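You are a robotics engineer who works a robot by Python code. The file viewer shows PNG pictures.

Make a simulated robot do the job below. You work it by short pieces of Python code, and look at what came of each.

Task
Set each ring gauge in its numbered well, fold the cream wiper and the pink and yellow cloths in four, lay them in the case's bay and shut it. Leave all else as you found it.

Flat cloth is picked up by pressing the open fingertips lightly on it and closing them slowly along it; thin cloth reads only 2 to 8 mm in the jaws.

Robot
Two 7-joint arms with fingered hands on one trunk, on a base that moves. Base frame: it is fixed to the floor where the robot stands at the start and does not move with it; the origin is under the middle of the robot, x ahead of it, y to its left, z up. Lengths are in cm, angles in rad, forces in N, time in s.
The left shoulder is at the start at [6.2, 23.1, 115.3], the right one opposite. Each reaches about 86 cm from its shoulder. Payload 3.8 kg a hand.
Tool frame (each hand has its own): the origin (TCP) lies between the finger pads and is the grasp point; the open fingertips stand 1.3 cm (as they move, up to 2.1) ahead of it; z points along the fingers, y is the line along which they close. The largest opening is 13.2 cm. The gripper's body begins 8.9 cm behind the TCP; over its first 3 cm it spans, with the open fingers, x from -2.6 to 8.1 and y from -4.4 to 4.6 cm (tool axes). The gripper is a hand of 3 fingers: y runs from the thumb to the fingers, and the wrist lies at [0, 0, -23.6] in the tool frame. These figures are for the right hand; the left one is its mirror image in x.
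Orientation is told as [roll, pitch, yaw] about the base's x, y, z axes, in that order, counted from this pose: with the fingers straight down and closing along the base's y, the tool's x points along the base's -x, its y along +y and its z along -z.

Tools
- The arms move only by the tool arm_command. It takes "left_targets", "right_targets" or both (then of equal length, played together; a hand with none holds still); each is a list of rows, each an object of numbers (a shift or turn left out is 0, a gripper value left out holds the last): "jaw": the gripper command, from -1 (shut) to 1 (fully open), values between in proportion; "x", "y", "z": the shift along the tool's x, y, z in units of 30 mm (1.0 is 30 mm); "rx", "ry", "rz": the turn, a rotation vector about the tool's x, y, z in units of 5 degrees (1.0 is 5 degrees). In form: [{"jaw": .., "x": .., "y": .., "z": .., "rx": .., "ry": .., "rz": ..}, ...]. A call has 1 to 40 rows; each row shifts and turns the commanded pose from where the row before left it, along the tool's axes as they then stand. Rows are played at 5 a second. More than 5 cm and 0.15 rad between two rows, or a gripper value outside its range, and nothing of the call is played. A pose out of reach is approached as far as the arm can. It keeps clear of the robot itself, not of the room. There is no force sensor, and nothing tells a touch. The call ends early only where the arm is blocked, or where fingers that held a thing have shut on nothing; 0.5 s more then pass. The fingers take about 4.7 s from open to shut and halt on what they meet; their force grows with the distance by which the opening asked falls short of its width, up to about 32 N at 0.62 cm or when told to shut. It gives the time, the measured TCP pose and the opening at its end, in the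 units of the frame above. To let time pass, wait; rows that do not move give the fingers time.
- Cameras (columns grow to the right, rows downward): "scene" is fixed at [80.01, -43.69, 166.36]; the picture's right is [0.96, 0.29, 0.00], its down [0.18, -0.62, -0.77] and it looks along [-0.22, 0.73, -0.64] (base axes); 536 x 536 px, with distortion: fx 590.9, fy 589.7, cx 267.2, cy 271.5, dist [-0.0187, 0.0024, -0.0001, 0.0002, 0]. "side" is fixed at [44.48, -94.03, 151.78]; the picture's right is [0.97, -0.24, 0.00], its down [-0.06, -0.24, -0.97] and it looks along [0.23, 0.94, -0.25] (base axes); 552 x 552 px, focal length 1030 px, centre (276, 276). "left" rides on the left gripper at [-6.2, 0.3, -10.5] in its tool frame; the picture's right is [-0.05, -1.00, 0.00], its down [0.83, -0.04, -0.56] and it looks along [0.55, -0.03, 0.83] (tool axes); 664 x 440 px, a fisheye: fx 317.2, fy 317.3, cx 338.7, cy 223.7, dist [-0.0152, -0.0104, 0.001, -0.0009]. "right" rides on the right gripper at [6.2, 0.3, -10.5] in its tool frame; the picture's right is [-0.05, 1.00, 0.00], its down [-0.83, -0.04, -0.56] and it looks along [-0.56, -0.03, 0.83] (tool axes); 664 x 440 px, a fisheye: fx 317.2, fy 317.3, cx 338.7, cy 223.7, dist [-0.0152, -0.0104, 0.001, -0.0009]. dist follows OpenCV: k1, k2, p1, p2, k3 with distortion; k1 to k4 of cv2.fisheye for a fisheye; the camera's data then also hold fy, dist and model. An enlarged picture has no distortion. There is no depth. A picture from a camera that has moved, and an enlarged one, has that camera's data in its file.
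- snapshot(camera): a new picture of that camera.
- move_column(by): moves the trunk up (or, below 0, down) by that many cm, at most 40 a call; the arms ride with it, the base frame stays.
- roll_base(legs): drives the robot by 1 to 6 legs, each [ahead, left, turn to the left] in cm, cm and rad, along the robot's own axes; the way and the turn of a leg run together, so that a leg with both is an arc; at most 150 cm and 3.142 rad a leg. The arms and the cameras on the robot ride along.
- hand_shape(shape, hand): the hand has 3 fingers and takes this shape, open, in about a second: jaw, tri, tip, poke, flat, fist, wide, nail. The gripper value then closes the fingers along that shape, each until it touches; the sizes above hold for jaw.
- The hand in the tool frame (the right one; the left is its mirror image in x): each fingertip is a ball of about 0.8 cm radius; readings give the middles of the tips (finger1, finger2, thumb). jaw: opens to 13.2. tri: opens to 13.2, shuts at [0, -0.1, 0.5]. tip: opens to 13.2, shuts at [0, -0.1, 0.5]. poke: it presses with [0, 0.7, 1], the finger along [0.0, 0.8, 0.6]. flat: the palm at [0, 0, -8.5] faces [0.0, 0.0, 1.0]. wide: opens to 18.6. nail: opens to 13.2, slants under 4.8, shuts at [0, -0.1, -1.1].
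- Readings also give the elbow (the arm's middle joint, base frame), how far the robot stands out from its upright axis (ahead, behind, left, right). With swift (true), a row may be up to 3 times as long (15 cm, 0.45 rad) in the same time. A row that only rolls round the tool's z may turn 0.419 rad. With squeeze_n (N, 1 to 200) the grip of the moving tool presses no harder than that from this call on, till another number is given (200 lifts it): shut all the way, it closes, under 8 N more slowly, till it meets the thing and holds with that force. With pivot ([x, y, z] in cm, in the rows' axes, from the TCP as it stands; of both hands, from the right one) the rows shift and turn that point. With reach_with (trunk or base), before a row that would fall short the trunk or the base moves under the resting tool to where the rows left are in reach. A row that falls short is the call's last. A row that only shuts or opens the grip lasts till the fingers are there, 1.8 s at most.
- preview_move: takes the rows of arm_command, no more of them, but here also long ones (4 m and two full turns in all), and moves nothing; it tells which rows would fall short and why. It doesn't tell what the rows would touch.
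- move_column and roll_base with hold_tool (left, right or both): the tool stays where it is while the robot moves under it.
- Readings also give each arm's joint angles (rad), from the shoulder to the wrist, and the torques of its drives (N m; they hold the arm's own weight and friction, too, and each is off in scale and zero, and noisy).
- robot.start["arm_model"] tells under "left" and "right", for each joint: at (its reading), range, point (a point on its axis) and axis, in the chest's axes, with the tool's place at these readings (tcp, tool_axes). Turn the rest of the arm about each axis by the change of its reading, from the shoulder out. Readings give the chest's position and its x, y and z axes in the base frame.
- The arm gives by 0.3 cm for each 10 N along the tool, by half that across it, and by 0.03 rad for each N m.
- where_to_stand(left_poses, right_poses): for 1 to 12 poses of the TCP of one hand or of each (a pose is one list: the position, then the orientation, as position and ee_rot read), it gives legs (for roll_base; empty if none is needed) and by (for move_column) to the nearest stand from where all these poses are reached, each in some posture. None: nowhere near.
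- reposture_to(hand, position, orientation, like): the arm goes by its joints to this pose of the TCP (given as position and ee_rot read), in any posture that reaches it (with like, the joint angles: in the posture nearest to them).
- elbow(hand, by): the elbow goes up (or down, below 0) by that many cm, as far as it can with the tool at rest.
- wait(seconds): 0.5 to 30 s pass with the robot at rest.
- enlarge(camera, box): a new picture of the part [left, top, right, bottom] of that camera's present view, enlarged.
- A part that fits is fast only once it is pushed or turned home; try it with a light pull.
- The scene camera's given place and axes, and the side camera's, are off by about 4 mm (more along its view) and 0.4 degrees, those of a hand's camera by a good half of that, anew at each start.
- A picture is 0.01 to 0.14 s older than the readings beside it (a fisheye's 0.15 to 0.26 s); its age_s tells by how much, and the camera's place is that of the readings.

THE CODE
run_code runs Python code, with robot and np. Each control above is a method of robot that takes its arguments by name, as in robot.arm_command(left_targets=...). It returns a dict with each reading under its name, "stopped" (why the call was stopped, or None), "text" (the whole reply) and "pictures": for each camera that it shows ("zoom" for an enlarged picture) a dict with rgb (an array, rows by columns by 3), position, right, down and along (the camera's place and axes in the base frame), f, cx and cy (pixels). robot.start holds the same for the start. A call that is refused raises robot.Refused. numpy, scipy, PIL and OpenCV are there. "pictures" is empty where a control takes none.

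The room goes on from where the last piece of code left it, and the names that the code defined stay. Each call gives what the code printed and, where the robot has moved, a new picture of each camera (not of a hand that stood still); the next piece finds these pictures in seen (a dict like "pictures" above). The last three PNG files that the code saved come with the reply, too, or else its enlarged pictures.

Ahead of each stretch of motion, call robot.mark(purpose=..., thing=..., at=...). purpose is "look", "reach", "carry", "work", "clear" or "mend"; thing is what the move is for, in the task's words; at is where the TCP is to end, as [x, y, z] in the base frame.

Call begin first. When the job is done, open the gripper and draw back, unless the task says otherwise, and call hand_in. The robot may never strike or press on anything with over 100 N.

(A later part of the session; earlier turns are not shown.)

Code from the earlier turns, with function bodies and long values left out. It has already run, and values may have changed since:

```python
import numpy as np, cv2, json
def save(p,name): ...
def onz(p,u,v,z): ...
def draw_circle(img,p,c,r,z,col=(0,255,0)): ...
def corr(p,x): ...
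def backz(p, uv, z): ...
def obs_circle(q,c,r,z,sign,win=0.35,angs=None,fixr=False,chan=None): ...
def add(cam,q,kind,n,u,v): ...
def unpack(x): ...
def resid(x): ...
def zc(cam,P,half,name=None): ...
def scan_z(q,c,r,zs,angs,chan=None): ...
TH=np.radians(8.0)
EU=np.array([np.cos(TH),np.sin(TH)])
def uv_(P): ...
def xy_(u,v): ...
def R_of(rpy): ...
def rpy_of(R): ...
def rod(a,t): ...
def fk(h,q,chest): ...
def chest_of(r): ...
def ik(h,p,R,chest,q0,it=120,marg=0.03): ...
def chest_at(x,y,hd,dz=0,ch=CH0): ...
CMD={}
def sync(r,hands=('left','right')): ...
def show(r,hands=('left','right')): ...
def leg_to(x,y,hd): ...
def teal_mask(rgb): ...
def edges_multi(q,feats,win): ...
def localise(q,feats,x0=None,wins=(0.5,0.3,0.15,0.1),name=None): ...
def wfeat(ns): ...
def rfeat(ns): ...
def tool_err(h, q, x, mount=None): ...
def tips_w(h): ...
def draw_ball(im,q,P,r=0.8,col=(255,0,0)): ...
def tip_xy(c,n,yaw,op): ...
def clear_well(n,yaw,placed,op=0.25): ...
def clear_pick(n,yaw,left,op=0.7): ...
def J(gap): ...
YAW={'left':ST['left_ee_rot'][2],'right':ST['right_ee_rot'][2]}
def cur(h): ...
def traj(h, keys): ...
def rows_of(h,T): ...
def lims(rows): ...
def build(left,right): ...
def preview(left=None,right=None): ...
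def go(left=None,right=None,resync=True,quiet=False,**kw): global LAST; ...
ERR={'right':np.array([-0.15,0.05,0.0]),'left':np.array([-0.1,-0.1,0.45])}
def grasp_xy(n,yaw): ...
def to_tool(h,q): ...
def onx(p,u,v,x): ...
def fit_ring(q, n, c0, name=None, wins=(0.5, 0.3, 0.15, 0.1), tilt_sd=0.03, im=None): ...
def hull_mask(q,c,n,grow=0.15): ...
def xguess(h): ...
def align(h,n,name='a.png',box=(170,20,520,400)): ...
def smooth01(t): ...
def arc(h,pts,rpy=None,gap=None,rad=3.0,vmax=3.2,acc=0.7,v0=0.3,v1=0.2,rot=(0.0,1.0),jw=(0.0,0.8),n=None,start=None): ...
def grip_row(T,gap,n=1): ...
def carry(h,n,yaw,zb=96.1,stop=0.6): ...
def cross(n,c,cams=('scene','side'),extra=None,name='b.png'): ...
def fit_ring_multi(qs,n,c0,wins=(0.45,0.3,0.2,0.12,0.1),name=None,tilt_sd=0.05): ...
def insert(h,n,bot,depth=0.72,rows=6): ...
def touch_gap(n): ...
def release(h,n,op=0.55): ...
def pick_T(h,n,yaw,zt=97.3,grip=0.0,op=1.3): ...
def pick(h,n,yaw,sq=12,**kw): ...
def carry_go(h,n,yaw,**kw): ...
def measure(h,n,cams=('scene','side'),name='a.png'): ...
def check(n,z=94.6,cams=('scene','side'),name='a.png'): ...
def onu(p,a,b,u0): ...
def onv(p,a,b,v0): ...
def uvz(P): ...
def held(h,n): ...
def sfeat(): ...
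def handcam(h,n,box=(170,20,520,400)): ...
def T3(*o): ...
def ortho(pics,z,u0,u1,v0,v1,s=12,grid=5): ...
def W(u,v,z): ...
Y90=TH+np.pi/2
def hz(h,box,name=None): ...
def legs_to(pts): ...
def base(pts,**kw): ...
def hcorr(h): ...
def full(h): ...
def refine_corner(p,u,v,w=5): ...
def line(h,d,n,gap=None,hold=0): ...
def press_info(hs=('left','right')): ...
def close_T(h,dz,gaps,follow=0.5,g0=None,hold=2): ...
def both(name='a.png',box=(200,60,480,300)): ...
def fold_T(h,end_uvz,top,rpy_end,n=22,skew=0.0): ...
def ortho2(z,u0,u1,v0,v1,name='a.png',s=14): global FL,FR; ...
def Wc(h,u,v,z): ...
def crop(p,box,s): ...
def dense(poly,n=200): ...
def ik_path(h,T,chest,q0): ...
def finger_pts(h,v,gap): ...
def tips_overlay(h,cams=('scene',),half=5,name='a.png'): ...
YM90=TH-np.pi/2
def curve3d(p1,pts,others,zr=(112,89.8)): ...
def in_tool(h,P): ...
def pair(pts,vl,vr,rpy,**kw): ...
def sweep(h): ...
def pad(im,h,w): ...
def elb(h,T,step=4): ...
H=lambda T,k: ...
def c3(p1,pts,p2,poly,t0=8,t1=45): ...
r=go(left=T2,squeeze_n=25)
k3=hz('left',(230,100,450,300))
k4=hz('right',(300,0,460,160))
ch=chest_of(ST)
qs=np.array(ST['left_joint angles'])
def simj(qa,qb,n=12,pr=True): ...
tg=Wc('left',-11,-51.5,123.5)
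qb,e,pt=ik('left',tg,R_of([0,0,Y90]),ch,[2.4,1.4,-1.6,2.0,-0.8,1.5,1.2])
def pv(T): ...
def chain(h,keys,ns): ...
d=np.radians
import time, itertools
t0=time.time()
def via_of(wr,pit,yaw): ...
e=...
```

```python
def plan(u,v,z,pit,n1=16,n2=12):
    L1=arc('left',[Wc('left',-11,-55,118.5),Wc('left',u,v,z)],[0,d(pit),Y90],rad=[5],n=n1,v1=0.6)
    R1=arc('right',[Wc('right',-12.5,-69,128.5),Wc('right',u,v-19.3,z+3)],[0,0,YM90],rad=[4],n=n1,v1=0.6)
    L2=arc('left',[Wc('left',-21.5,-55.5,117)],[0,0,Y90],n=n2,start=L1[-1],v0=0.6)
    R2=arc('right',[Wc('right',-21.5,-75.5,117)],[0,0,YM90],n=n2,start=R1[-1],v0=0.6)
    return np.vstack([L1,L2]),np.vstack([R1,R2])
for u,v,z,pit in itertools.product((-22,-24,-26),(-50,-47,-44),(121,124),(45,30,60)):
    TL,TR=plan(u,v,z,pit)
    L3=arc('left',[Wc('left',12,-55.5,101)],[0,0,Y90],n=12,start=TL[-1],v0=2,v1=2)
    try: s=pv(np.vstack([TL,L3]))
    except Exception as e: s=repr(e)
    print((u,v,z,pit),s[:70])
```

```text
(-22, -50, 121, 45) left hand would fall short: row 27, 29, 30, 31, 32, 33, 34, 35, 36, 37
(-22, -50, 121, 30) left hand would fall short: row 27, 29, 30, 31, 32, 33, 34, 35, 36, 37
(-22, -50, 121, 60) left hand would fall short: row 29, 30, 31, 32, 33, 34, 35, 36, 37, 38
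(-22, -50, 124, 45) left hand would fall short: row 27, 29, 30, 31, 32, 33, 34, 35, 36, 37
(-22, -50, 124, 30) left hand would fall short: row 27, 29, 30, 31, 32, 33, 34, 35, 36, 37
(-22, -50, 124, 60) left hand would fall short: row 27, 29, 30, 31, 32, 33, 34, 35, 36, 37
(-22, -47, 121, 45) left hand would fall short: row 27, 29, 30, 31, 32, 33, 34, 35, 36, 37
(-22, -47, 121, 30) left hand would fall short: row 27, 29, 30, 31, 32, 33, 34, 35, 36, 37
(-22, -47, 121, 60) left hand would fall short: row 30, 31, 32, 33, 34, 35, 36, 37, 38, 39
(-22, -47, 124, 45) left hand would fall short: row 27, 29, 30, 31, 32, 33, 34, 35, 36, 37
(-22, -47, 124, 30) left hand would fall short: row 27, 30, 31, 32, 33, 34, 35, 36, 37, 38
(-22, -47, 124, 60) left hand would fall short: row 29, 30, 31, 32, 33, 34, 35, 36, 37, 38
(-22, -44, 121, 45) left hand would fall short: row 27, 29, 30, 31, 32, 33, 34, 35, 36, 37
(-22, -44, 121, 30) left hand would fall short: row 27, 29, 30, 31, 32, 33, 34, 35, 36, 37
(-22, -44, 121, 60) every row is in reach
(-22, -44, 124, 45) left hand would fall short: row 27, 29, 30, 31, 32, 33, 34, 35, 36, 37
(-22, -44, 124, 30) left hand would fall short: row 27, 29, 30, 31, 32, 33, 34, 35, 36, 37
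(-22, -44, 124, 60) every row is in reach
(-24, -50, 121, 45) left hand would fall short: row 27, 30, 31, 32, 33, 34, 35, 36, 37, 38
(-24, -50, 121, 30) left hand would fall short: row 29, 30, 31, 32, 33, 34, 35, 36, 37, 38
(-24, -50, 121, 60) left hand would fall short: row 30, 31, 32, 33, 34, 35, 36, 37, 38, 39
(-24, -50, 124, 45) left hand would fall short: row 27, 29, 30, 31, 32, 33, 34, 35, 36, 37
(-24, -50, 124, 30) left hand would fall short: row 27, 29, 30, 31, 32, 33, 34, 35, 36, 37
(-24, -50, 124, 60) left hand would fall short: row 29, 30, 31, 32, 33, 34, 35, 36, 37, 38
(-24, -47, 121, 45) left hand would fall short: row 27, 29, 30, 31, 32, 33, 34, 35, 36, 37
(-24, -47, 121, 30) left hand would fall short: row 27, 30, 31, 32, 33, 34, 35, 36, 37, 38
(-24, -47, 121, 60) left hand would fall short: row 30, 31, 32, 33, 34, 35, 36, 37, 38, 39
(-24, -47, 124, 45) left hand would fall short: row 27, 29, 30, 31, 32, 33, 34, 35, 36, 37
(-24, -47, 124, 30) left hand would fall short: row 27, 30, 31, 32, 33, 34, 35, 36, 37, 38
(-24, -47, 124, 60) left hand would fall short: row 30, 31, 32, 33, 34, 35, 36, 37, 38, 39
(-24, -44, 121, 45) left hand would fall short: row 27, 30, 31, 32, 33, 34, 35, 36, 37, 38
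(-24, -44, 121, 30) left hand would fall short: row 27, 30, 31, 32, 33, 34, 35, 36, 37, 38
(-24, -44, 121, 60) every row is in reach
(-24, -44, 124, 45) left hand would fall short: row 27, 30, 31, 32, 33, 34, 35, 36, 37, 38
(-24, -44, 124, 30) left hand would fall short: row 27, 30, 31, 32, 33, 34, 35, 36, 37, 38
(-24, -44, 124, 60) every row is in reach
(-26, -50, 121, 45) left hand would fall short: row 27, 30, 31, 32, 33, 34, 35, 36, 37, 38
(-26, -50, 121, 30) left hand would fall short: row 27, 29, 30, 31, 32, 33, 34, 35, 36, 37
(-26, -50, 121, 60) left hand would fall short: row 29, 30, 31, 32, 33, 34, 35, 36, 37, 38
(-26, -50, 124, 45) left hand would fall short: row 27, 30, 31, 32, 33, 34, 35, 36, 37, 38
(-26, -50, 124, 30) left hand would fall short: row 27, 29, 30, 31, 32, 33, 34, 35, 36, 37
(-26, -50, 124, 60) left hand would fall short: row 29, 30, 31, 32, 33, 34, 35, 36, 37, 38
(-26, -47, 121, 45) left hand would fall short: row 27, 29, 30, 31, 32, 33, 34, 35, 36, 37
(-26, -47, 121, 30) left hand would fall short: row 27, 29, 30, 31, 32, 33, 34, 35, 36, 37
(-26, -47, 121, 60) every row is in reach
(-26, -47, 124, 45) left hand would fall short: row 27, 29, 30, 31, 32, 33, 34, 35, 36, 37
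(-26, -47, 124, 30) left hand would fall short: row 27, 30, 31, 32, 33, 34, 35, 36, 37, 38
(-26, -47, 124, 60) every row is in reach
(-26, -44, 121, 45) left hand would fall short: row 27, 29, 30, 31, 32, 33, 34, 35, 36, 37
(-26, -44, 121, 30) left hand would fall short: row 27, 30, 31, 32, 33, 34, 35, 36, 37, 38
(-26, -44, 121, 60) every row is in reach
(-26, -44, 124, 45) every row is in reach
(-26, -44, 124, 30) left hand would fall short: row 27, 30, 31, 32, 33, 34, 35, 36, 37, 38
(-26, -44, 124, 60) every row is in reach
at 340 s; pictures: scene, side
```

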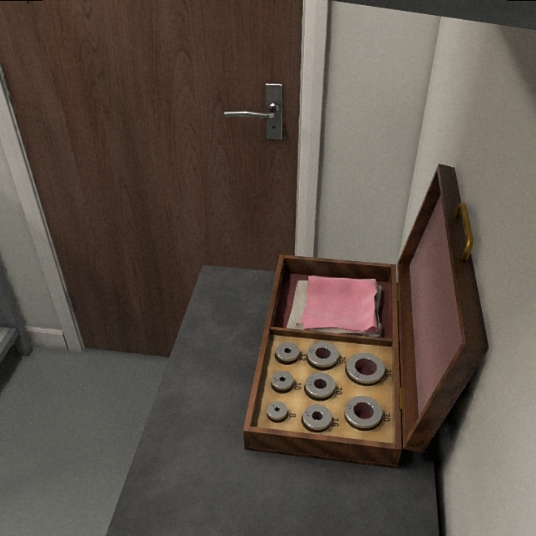

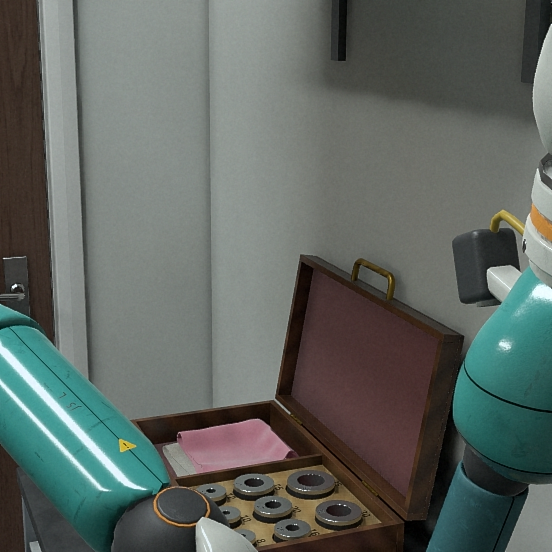

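```python
n1=19
L1=arc('left',[Wc('left',-11,-55,118.5),Wc('left',-24,-43.5,122.5)],[0,d(63),Y90],rad=[5],n=n1,v1=0.4)
R1=arc('right',[Wc('right',-12.5,-69,128.5),Wc('right',-21.5,-62.8,125.5)],[0,0,YM90],rad=[4],n=n1,v1=0.4)
print(np.round(np.linalg.norm(L1[:,:3]+ERR['left']-R1[:,:3]-ERR['right'],axis=1),1))
T_,a=build(L1,R1); t=robot.preview_move(**a)['text']; print(t)
if t.startswith('every row'):
    robot.mark(purpose='work',thing='yellow cloth',at=list(map(float,Wc('left',-21.5,-55.5,117))))
    r=go(left=L1,right=R1)
```

```text
[18.7 18.4 17.9 17.4 16.9 16.5 16.3 16.3 16.4 16.7 17.1 17.5 18.  18.4 18.8 19.1 19.4 19.6 19.7]
every row is in reach
left fingertips at the last pose, as now bent (base frame): [[43.8, -43.0, 120.9], [44.0, -44.0, 123.1], [44.8, -43.2, 122.1]]
right fingertips at the last pose, as now bent (base frame): [[50.2, -60.8, 125.1], [50.2, -63.2, 125.3], [49.5, -62.1, 125.5]]
t 344.1 stopped None
left [44.31, -43.13, 122.11] [0.0, 1.101, 1.714] gap 0.18 tips [[-1.16, 0.51, 0.27], [1.2, 0.33, 0.3], [0.07, -0.37, 0.1]] q [1.792, 2.461, -1.019, 2.327, 0.087, 1.299, 0.368] elb [12.9, -16.81, 125.39]
right [49.7, -62.09, 125.52] [-0.004, -0.004, -1.431] gap 0.15 tips [[1.21, 0.73, 0.36], [-1.21, 0.41, 0.2], [0.03, -0.12, 0.08]] q [2.731, 0.791, -1.223, 1.695, 2.491, -1.784, 1.677] elb [55.01, -90.2, 140.72]
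at 344 s; pictures: scene, right, left, side
```

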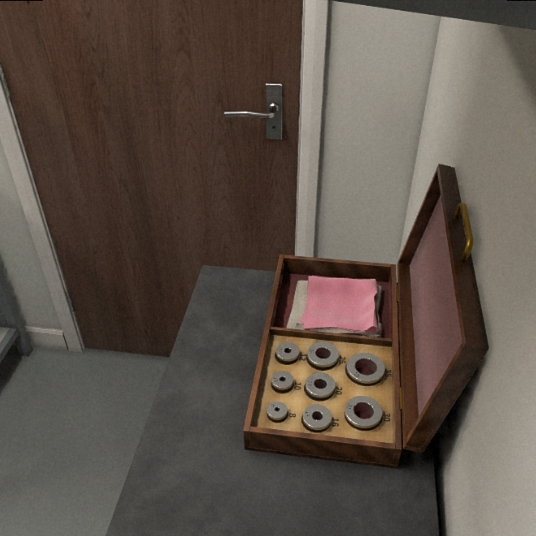

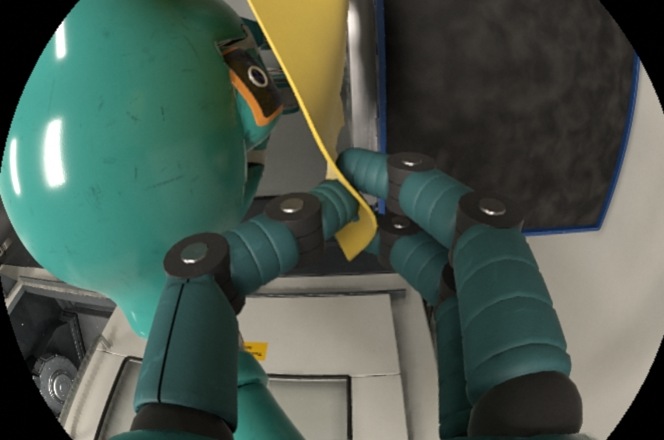

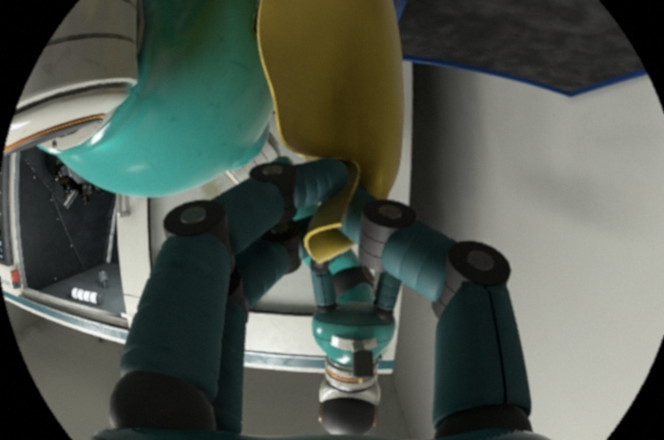

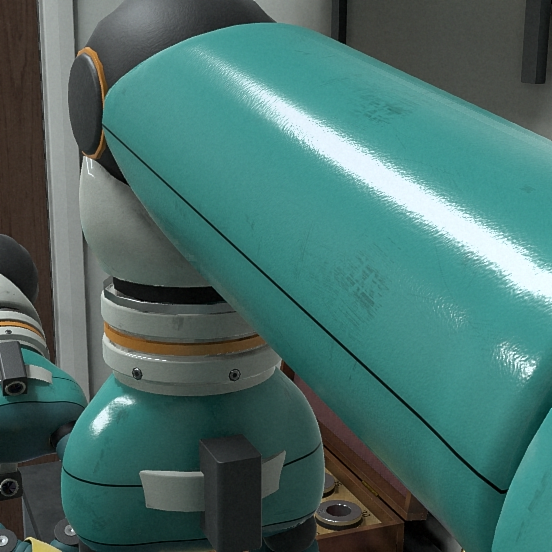

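```python
n2=15
L2=arc('left',[Wc('left',-21.5,-55.3,116)],[0,0,Y90],n=n2)
R2=arc('right',[Wc('right',-21.5,-75.3,116)],[0,0,YM90],n=n2)
print(np.round(np.linalg.norm(L2[:,:3]+ERR['left']-R2[:,:3]-ERR['right'],axis=1),1))
L3=arc('left',[Wc('left',-9,-55.3,110),Wc('left',14.5,-55.3,100)],[0,0,Y90],n=20,start=L2[-1]); R3=arc('right',[Wc('right',-9,-75.3,110),Wc('right',14.5,-75.3,100)],[0,0,YM90],n=20,start=R2[-1])
T_,a=build(np.vstack([L2,L3]),np.vstack([R2,R3])); t=robot.preview_move(**a)['text']; print(t)
if t.startswith('every row'):
    r=go(left=H(L2,3),right=H(R2,3))
    k1=hz('left',(100,0,560,400)); k2=hz('right',(140,0,560,200))
    save(np.hstack([k1['rgb'],k2['rgb']]),'two.png')
```

```text
[19.5 19.5 19.5 19.5 19.6 19.6 19.7 19.7 19.8 19.9 19.9 19.9 20.  20.  20. ]
every row is in reach
left fingertips at the last pose, as now bent (base frame): [[83.4, -48.2, 99.2], [84.0, -50.6, 99.2], [84.5, -49.3, 99.4]]
right fingertips at the last pose, as now bent (base frame): [[87.7, -68.3, 99.7], [87.7, -70.7, 99.9], [87.1, -69.6, 100.1]]
t 350.6 stopped None
left [48.5, -54.46, 115.62] [0.002, 0.004, 1.714] gap 0.07 tips [[-1.2, 0.45, 0.24], [1.2, 0.33, 0.3], [0.07, -0.37, 0.1]] q [2.271, 1.031, -0.864, 2.208, -0.773, 1.792, 1.906] elb [51.91, -26.0, 130.48]
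right [51.51, -74.52, 115.98] [0.005, -0.002, -1.433] gap 0.15 tips [[1.21, 0.73, 0.36], [-1.21, 0.41, 0.2], [0.03, -0.12, 0.08]] q [2.531, 1.218, -1.199, 2.229, 2.44, -1.656, 1.651] elb [55.92, -103.69, 134.9]
at 351 s; pictures: scene, right, left, side, two.png
```

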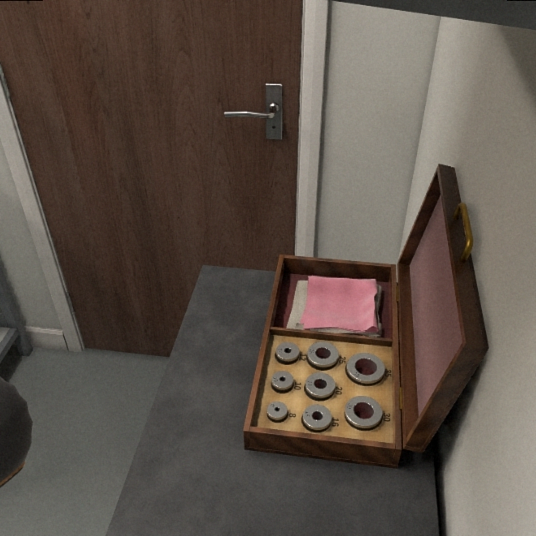

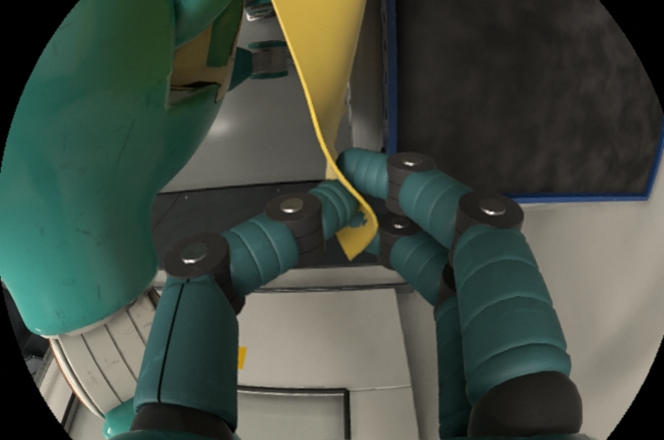

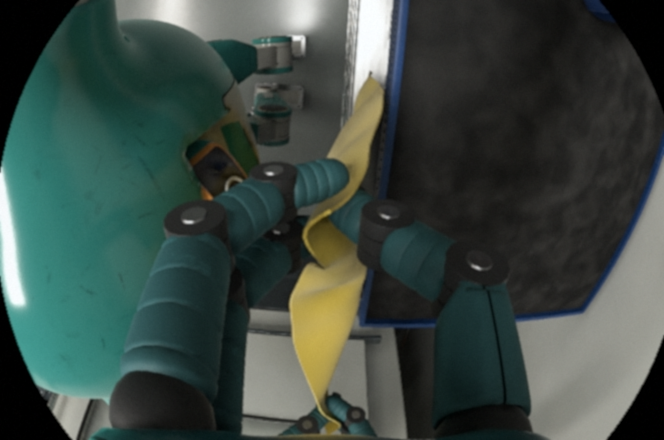

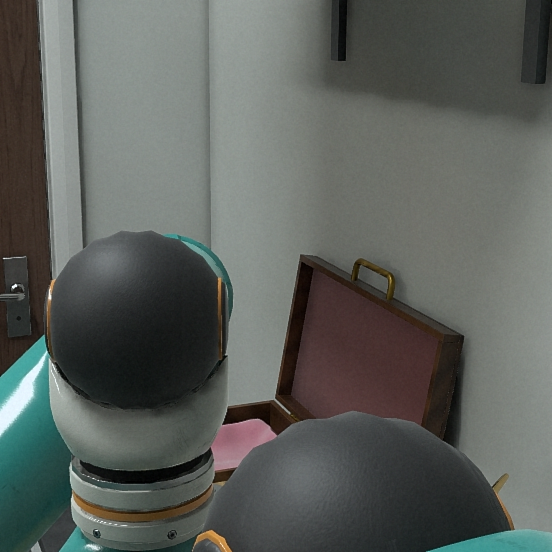

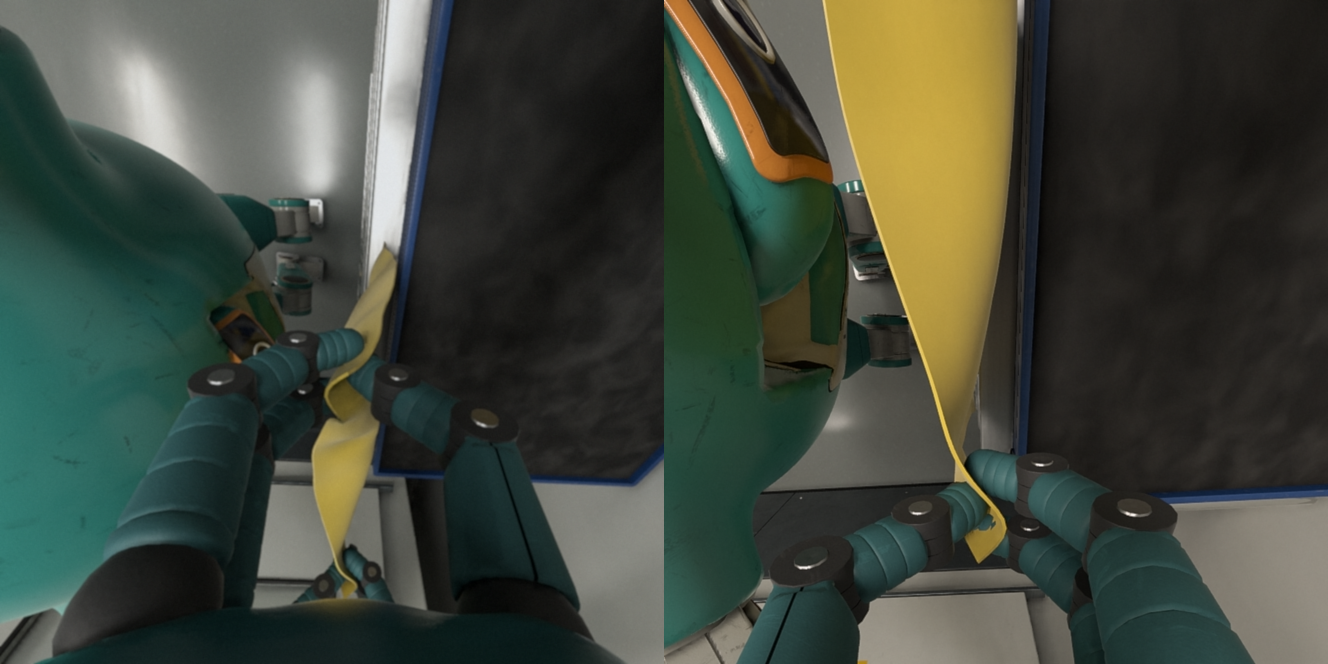

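```python
def pair2(pts,vl,vr,rl,rr,**kw):
    TL=arc('left',[Wc('left',u,vl,z) for (u,z) in pts],rl,**kw); kw=dict(kw); kw['n']=len(TL)
    TR=arc('right',[Wc('right',u,vr,z) for (u,z) in pts],rr,**kw)
    return H(TL,2),H(TR,2)
TL,TR=pair2([(-9,110.5),(4,102),(14.5,99.8)],-55.0,-75.6,[0,0,Y90],[0,0,YM90],rad=[6,6],vmax=2.0,acc=0.45)
elb('left',TL,7)
robot.mark(purpose='work',thing='yellow cloth',at=list(map(float,TL[-1,:3])))
r=go(left=TL,right=TR)
sL=full('left'); sR=full('right')
k1=hz('left',(0,0,440,440)); k2=hz('right',(0,0,440,330))
save(np.hstack([k1['rgb'],k2['rgb']]),'two.png')
```

```text
left 6 [ 2.44  1.14 -1.4   2.08 -0.92  1.58  1.49] 0.0 elb [-17.18 -25.32 133.01] wr [-12.2  -54.74 135.05]
left 13 [ 2.31  1.03 -1.59  1.8  -1.11  1.48  1.22] 0.0 elb [-13.5  -27.72 129.65] wr [ -0.64 -54.68 128.19]
left 20 [ 2.19  0.81 -1.68  1.28 -1.15  1.46  0.88] 0.0 elb [ -9.58 -33.45 125.65] wr [ 11.35 -54.71 123.65]
left 26 [ 2.17  0.73 -1.7   1.1  -1.14  1.48  0.78] 0.0 elb [ -8.74 -35.81 124.57] wr [ 14.39 -54.72 123.01]
t 356.1 stopped None
left [84.07, -49.08, 99.32] [-0.004, -0.002, 1.707] gap 0.07 tips [[-1.2, 0.45, 0.24], [1.2, 0.33, 0.3], [0.07, -0.37, 0.1]] q [1.944, 0.705, -1.234, 1.098, -1.497, 1.702, 0.834] elb [59.5, -32.5, 118.79]
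right [87.12, -69.86, 99.74] [-0.005, 0.003, -1.435] gap 0.15 tips [[1.21, 0.73, 0.36], [-1.21, 0.41, 0.2], [0.03, -0.12, 0.08]] q [2.056, 0.742, -1.466, 1.075, 1.831, -1.597, 0.761] elb [66.51, -91.4, 121.89]
at 356 s; pictures: scene, right, left, side, two.png
```

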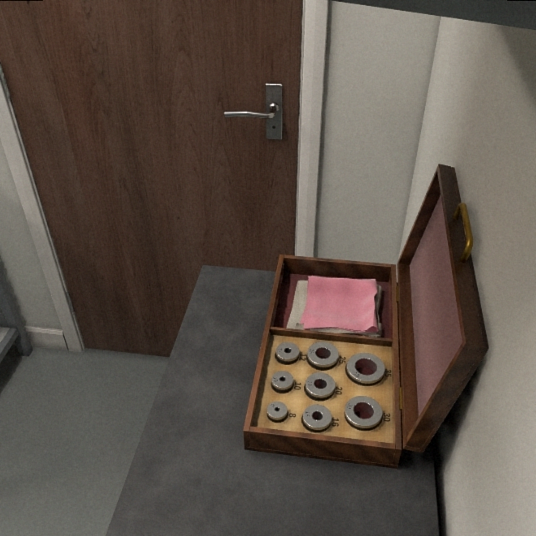

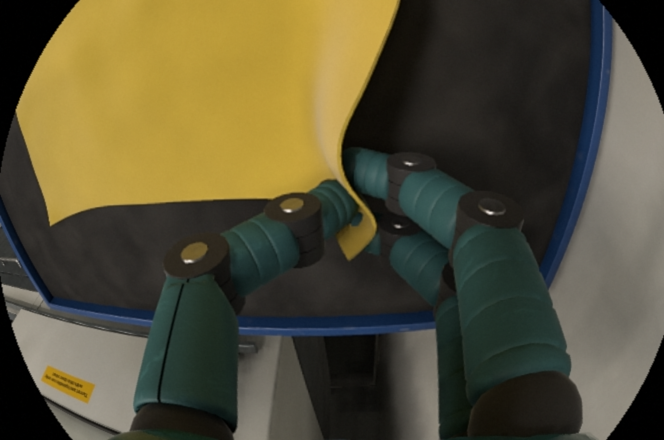

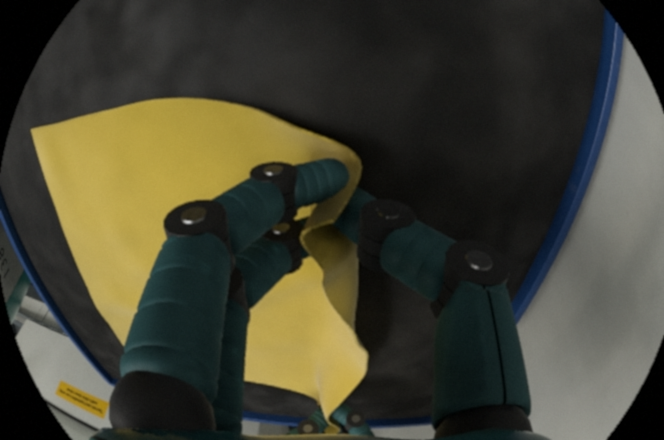

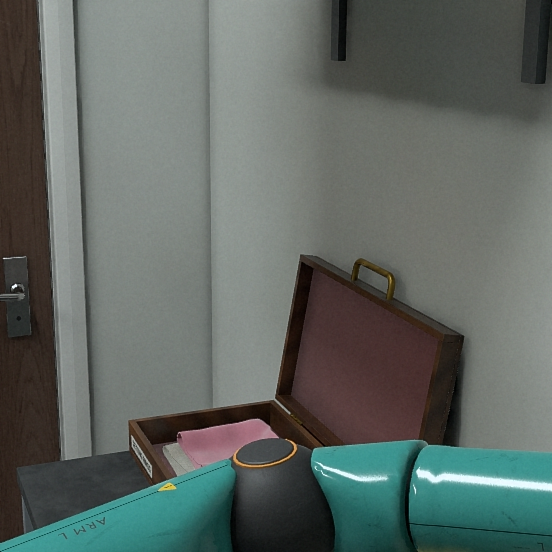

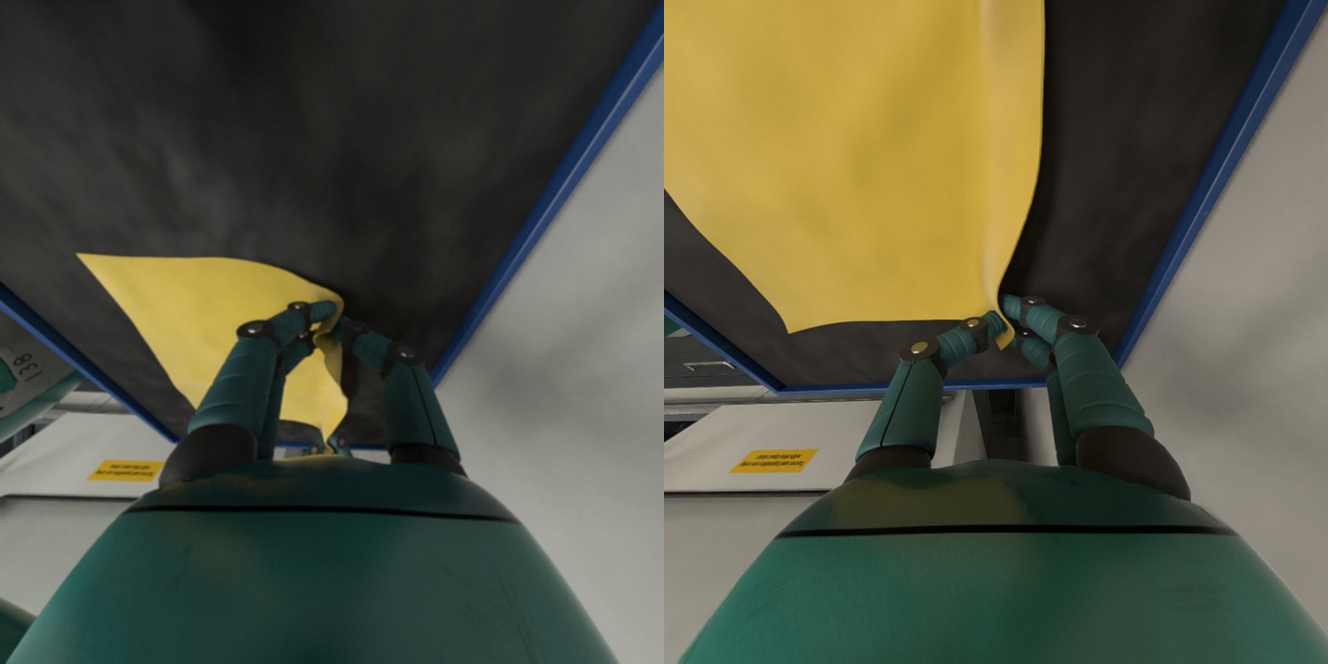

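```python
print('near-left',uvz(onz(k1,77,253,96.25)),'near-right',uvz(onz(k2,790-664,333,96.25)))
for px in [(130,257),(200,257),(260,262),(300,277)]: print(uvz(onz(k1,*px,96.25)))
for px in [(850,321),(950,319)]: print(uvz(onz(k2,px[0]-664,px[1],96.25)))
o=ortho([k2,k1,sR,sL],96.25,-18,22,-84,-46,18)
save(o,'o.png')
print(uvz(CMD['left'][0]+ERR['left']),uvz(CMD['right'][0]+ERR['right']))
```

```text
near-left [ -6.3  -51.56  96.25] near-right [ -7.97 -77.98  96.25]
[ -2.22 -51.64  96.25]
[  3.52 -51.35  96.25]
[  8.36 -51.48  96.25]
[ 11.63 -52.53  96.25]
[ -0.55 -76.84  96.25]
[  9.78 -77.11  96.25]
[ 14.5  -55.    99.74] [ 14.43 -75.62  99.74]
at 356 s; pictures: o.png
```

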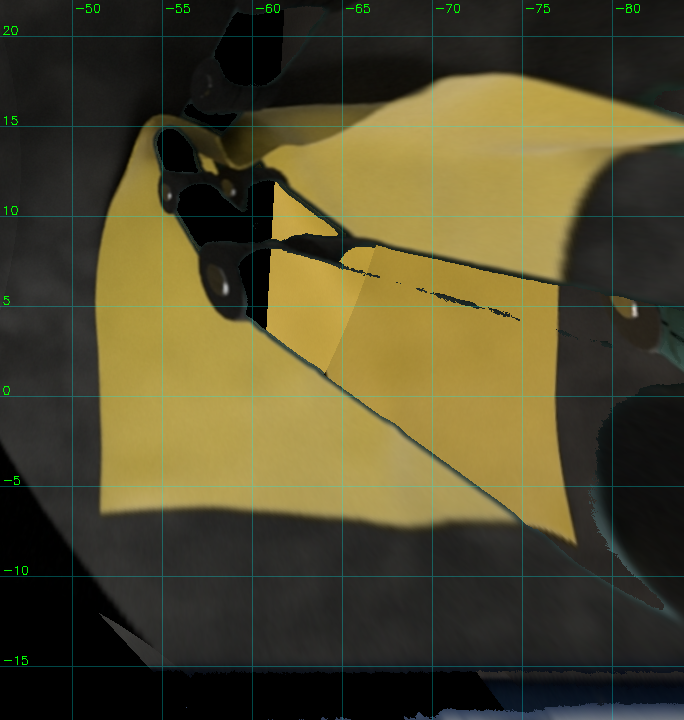

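```python
TL=fold_T('left',(-4.2,-54.1,98.5),6,[-d(15),0,Y90],n=20)
TR=fold_T('right',(-5.3,-75.5,98.5),6,[d(15),0,YM90],n=20)
robot.mark(purpose='work',thing='yellow cloth',at=list(map(float,TL[-1,:3])))
r=go(left=TL,right=TR)
sL=full('left'); sR=full('right')
k1=hz('left',(200,20,560,380)); k2=hz('right',(200,0,560,330))
save(np.hstack([k1['rgb'],k2['rgb']]),'two.png')
```

```text
t 361.0 stopped None
left [65.38, -50.78, 98.16] [-0.257, -0.002, 1.714] gap 0.07 tips [[-1.2, 0.45, 0.24], [1.2, 0.33, 0.3], [0.07, -0.37, 0.1]] q [1.883, 1.065, -1.183, 2.239, -1.604, 1.6, 1.613] elb [53.82, -22.29, 119.9]
right [67.54, -72.52, 98.42] [0.258, 0.002, -1.431] gap 0.15 tips [[1.21, 0.73, 0.36], [-1.19, 0.3, 0.14], [0.03, -0.12, 0.08]] q [2.138, 1.145, -1.478, 2.276, 1.611, -1.384, 1.59] elb [62.01, -103.0, 125.8]
at 361 s; pictures: scene, right, left, side, two.png
```

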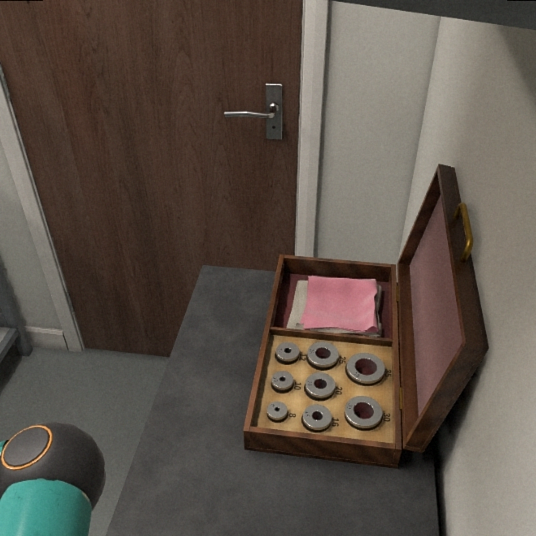

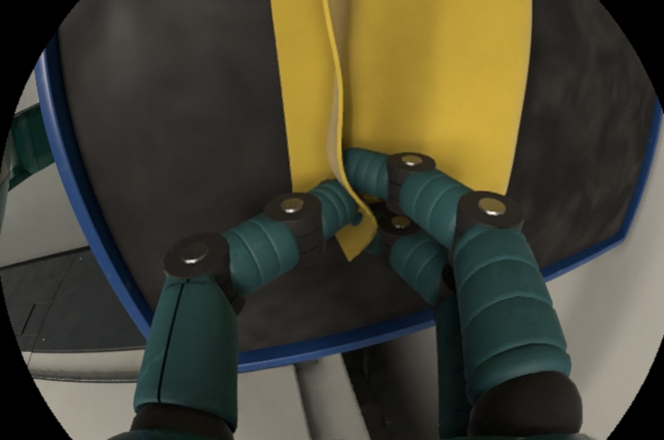

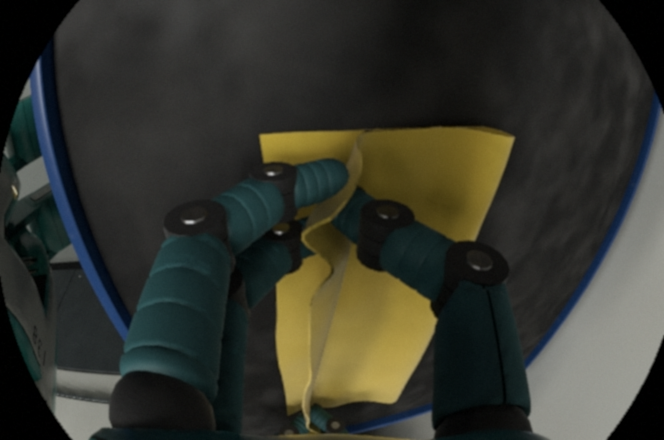

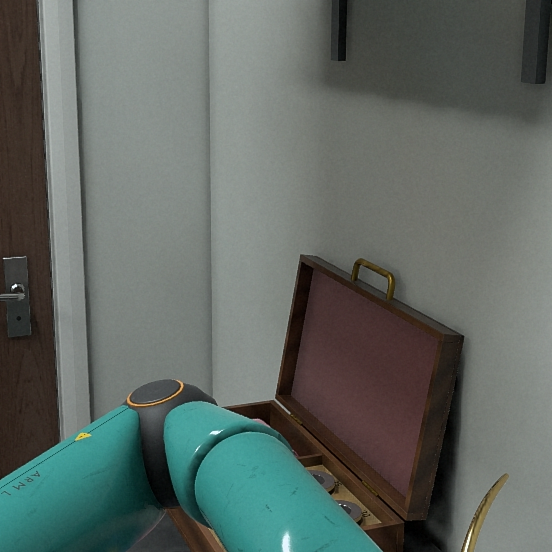

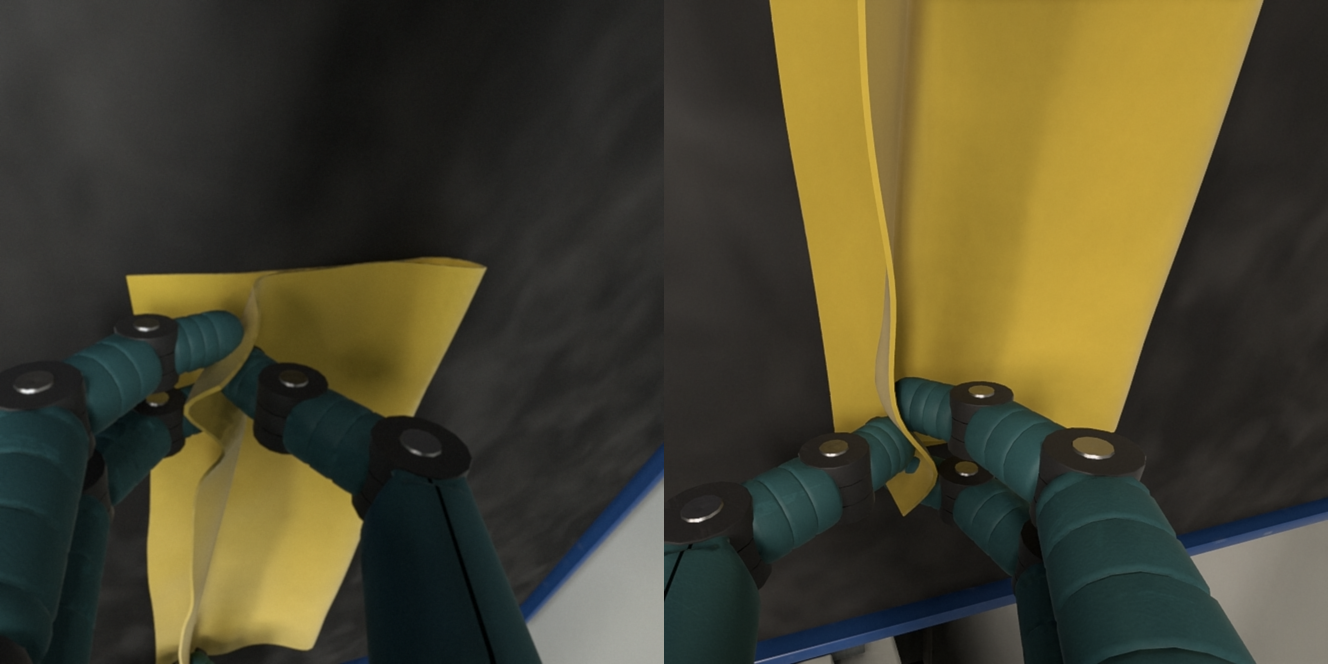

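```python
SL=sweep('left'); SR=sweep('right')
n=17
TL=arc('left',[SL[-1,:3]+np.r_[-0.7*EU,4.5],Wc('left',-1,-64,103.5)],[d(3),0,TH],gap=4.0,rad=[3],start=SL[-1],n=n,rot=(0.15,1.0),v0=1.0)
TR=arc('right',[SR[-1,:3]+np.r_[-0.7*EU,4.5],Wc('right',-10.5,-83,107)],[0,d(40),YM90],gap=4.0,rad=[3],start=SR[-1],n=n,rot=(0.15,1.0),v0=1.0)
robot.mark(purpose='reach',thing='yellow cloth',at=list(map(float,Wc('left',-1,-64.4,97.5))))
r=go(left=H(np.vstack([SL,TL]),2),right=H(np.vstack([SR,TR]),2))
sL=full('left'); sR=full('right')
k1=hz('left',(60,0,600,260)); k2=hz('right',(250,0,620,120))
save(np.hstack([k1['rgb'],k2['rgb']]),'two.png')
save(ortho([k1],96.5,-13,10,-82,-47,24,grid=2),'o.png')
```

```text
Traceback (most recent call last):
  File "code148", line 6, in <module>
    r=go(left=H(np.vstack([SL,TL]),2),right=H(np.vstack([SR,TR]),2))
  File "code14", line 42, in go
    l=lims(v); assert len(v)<=40 and (kw.get('swift') or (l[0]<=5 and l[1]<=0.15)),(k,len(v),l)
                      ^^^^^^^^^^^^^^^^^^^^^^^^^^^^^^^^^^^^^^^^^^^^^^^^^^^^^^^^^^^^
AssertionError: ('left_targets', 26, (np.float64(1.5609566978557585), np.float64(0.16600792351532026)))
at 361 s; pictures: none, as the robot has not moved
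```

```python
n=20
TL=arc('left',[SL[-1,:3]+np.r_[-0.7*EU,4.5],Wc('left',-1,-64,103.5)],[d(3),0,TH],gap=4.0,rad=[3],start=SL[-1],n=n,rot=(0.12,1.0),v0=1.0)
TR=arc('right',[SR[-1,:3]+np.r_[-0.7*EU,4.5],Wc('right',-10.5,-83,107)],[0,d(40),YM90],gap=4.0,rad=[3],start=SR[-1],n=n,rot=(0.15,1.0),v0=1.0)
r=go(left=H(np.vstack([SL,TL]),2),right=H(np.vstack([SR,TR]),2))
sL=full('left'); sR=full('right')
k1=hz('left',(60,0,600,260)); k2=hz('right',(250,0,620,120))
save(np.hstack([k1['rgb'],k2['rgb']]),'two.png')
save(ortho([k1],96.5,-13,10,-82,-47,24,grid=2),'o.png')
```

```text
t 367.6 stopped None
left [69.91, -60.13, 103.05] [0.052, 0.003, 0.138] gap 3.81 tips [[-1.19, 2.7, 0.64], [1.13, 2.74, 0.49], [0.08, -2.87, 0.45]] q [2.068, 0.695, -1.218, 1.635, -1.332, 1.745, -0.141] elb [59.3, -33.88, 122.4]
right [63.48, -80.64, 107.03] [0.01, 0.693, -1.426] gap 3.74 tips [[1.17, 2.78, 0.65], [-1.17, 2.79, 0.62], [0.01, -2.98, 0.47]] q [1.88, 1.845, -1.276, 2.222, 2.452, -1.098, 0.681] elb [45.7, -118.09, 123.79]
at 368 s; pictures: scene, right, left, side, two.png, o.png
```

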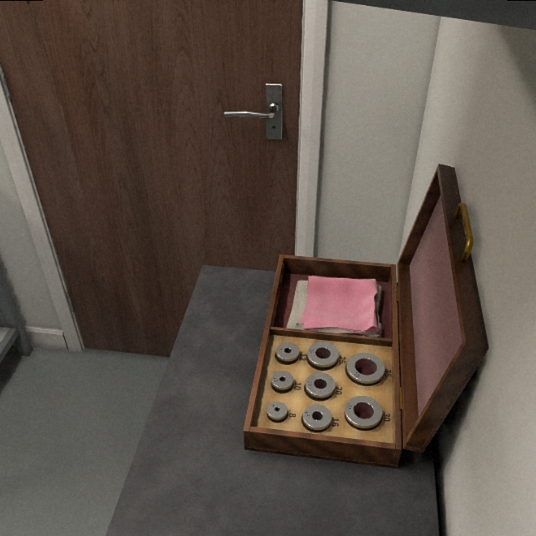

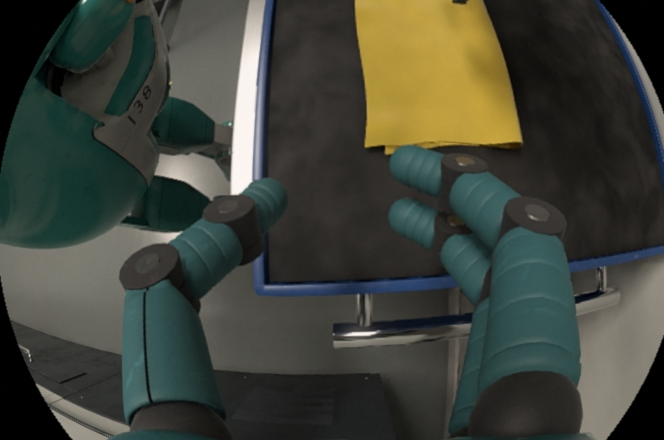

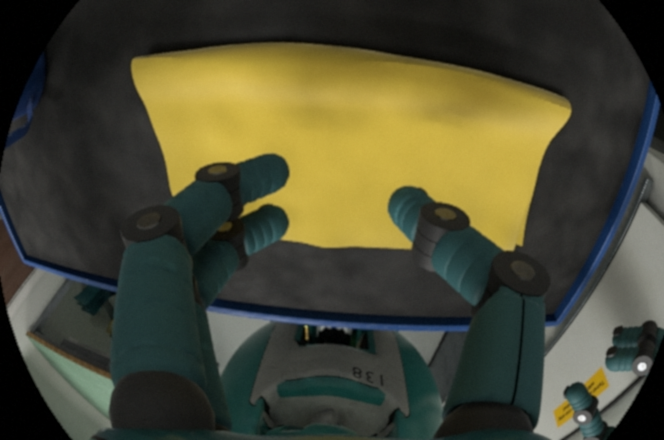

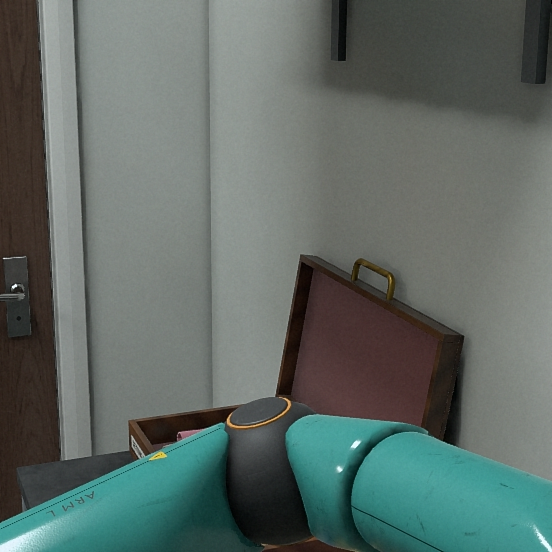

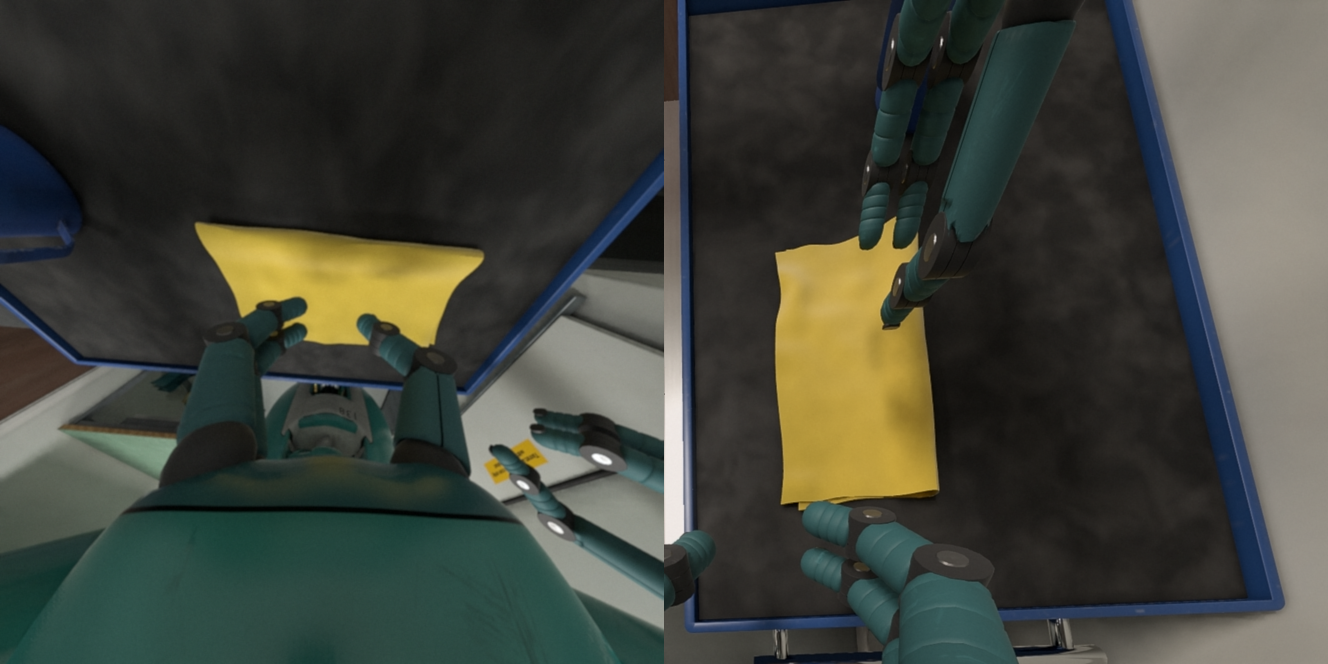

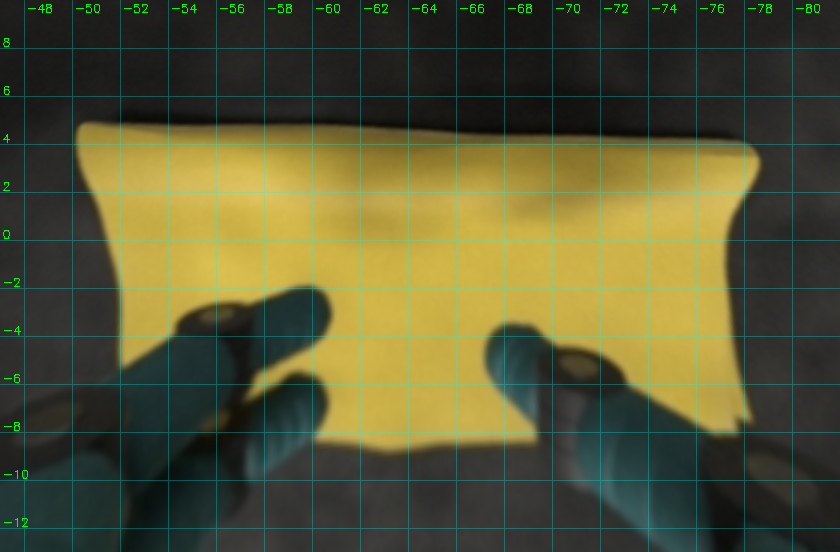

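```python
tgt=Wc('left',-1.8,-64.25,97.05+0.42); yw=TH-d(1.5)
T=traj('left',[(5,np.r_[tgt[:2],98.4],[d(2.7),0,yw],4.1),(4,tgt)])
r=go(left=H(T,2),resync=False)
press_info(('left',))
k1=hz('left',(220,80,460,300)); k2=hz('right',(360,0,540,20))
save(np.hstack([k1['rgb'],k2['rgb']]),'two.png')
```

```text
t 369.9 stopped None
left [69.27, -60.57, 97.16] [0.04, -0.005, 0.115] gap 3.96 tips [[-1.22, 2.72, 0.65], [1.13, 2.74, 0.49], [0.08, -2.87, 0.45]] q [1.972, 0.688, -1.262, 1.724, -1.428, 1.649, -0.112] elb [59.7, -33.18, 119.2]
left measured-commanded [ 0.05 -0.06  0.11] tips z [np.float64(97.05), np.float64(97.19), np.float64(97.02)] torques [9.62, 6.15, 6.2, -0.68, 0.07, 0.02, 0.0]
at 370 s; pictures: scene, left, side, two.png
```

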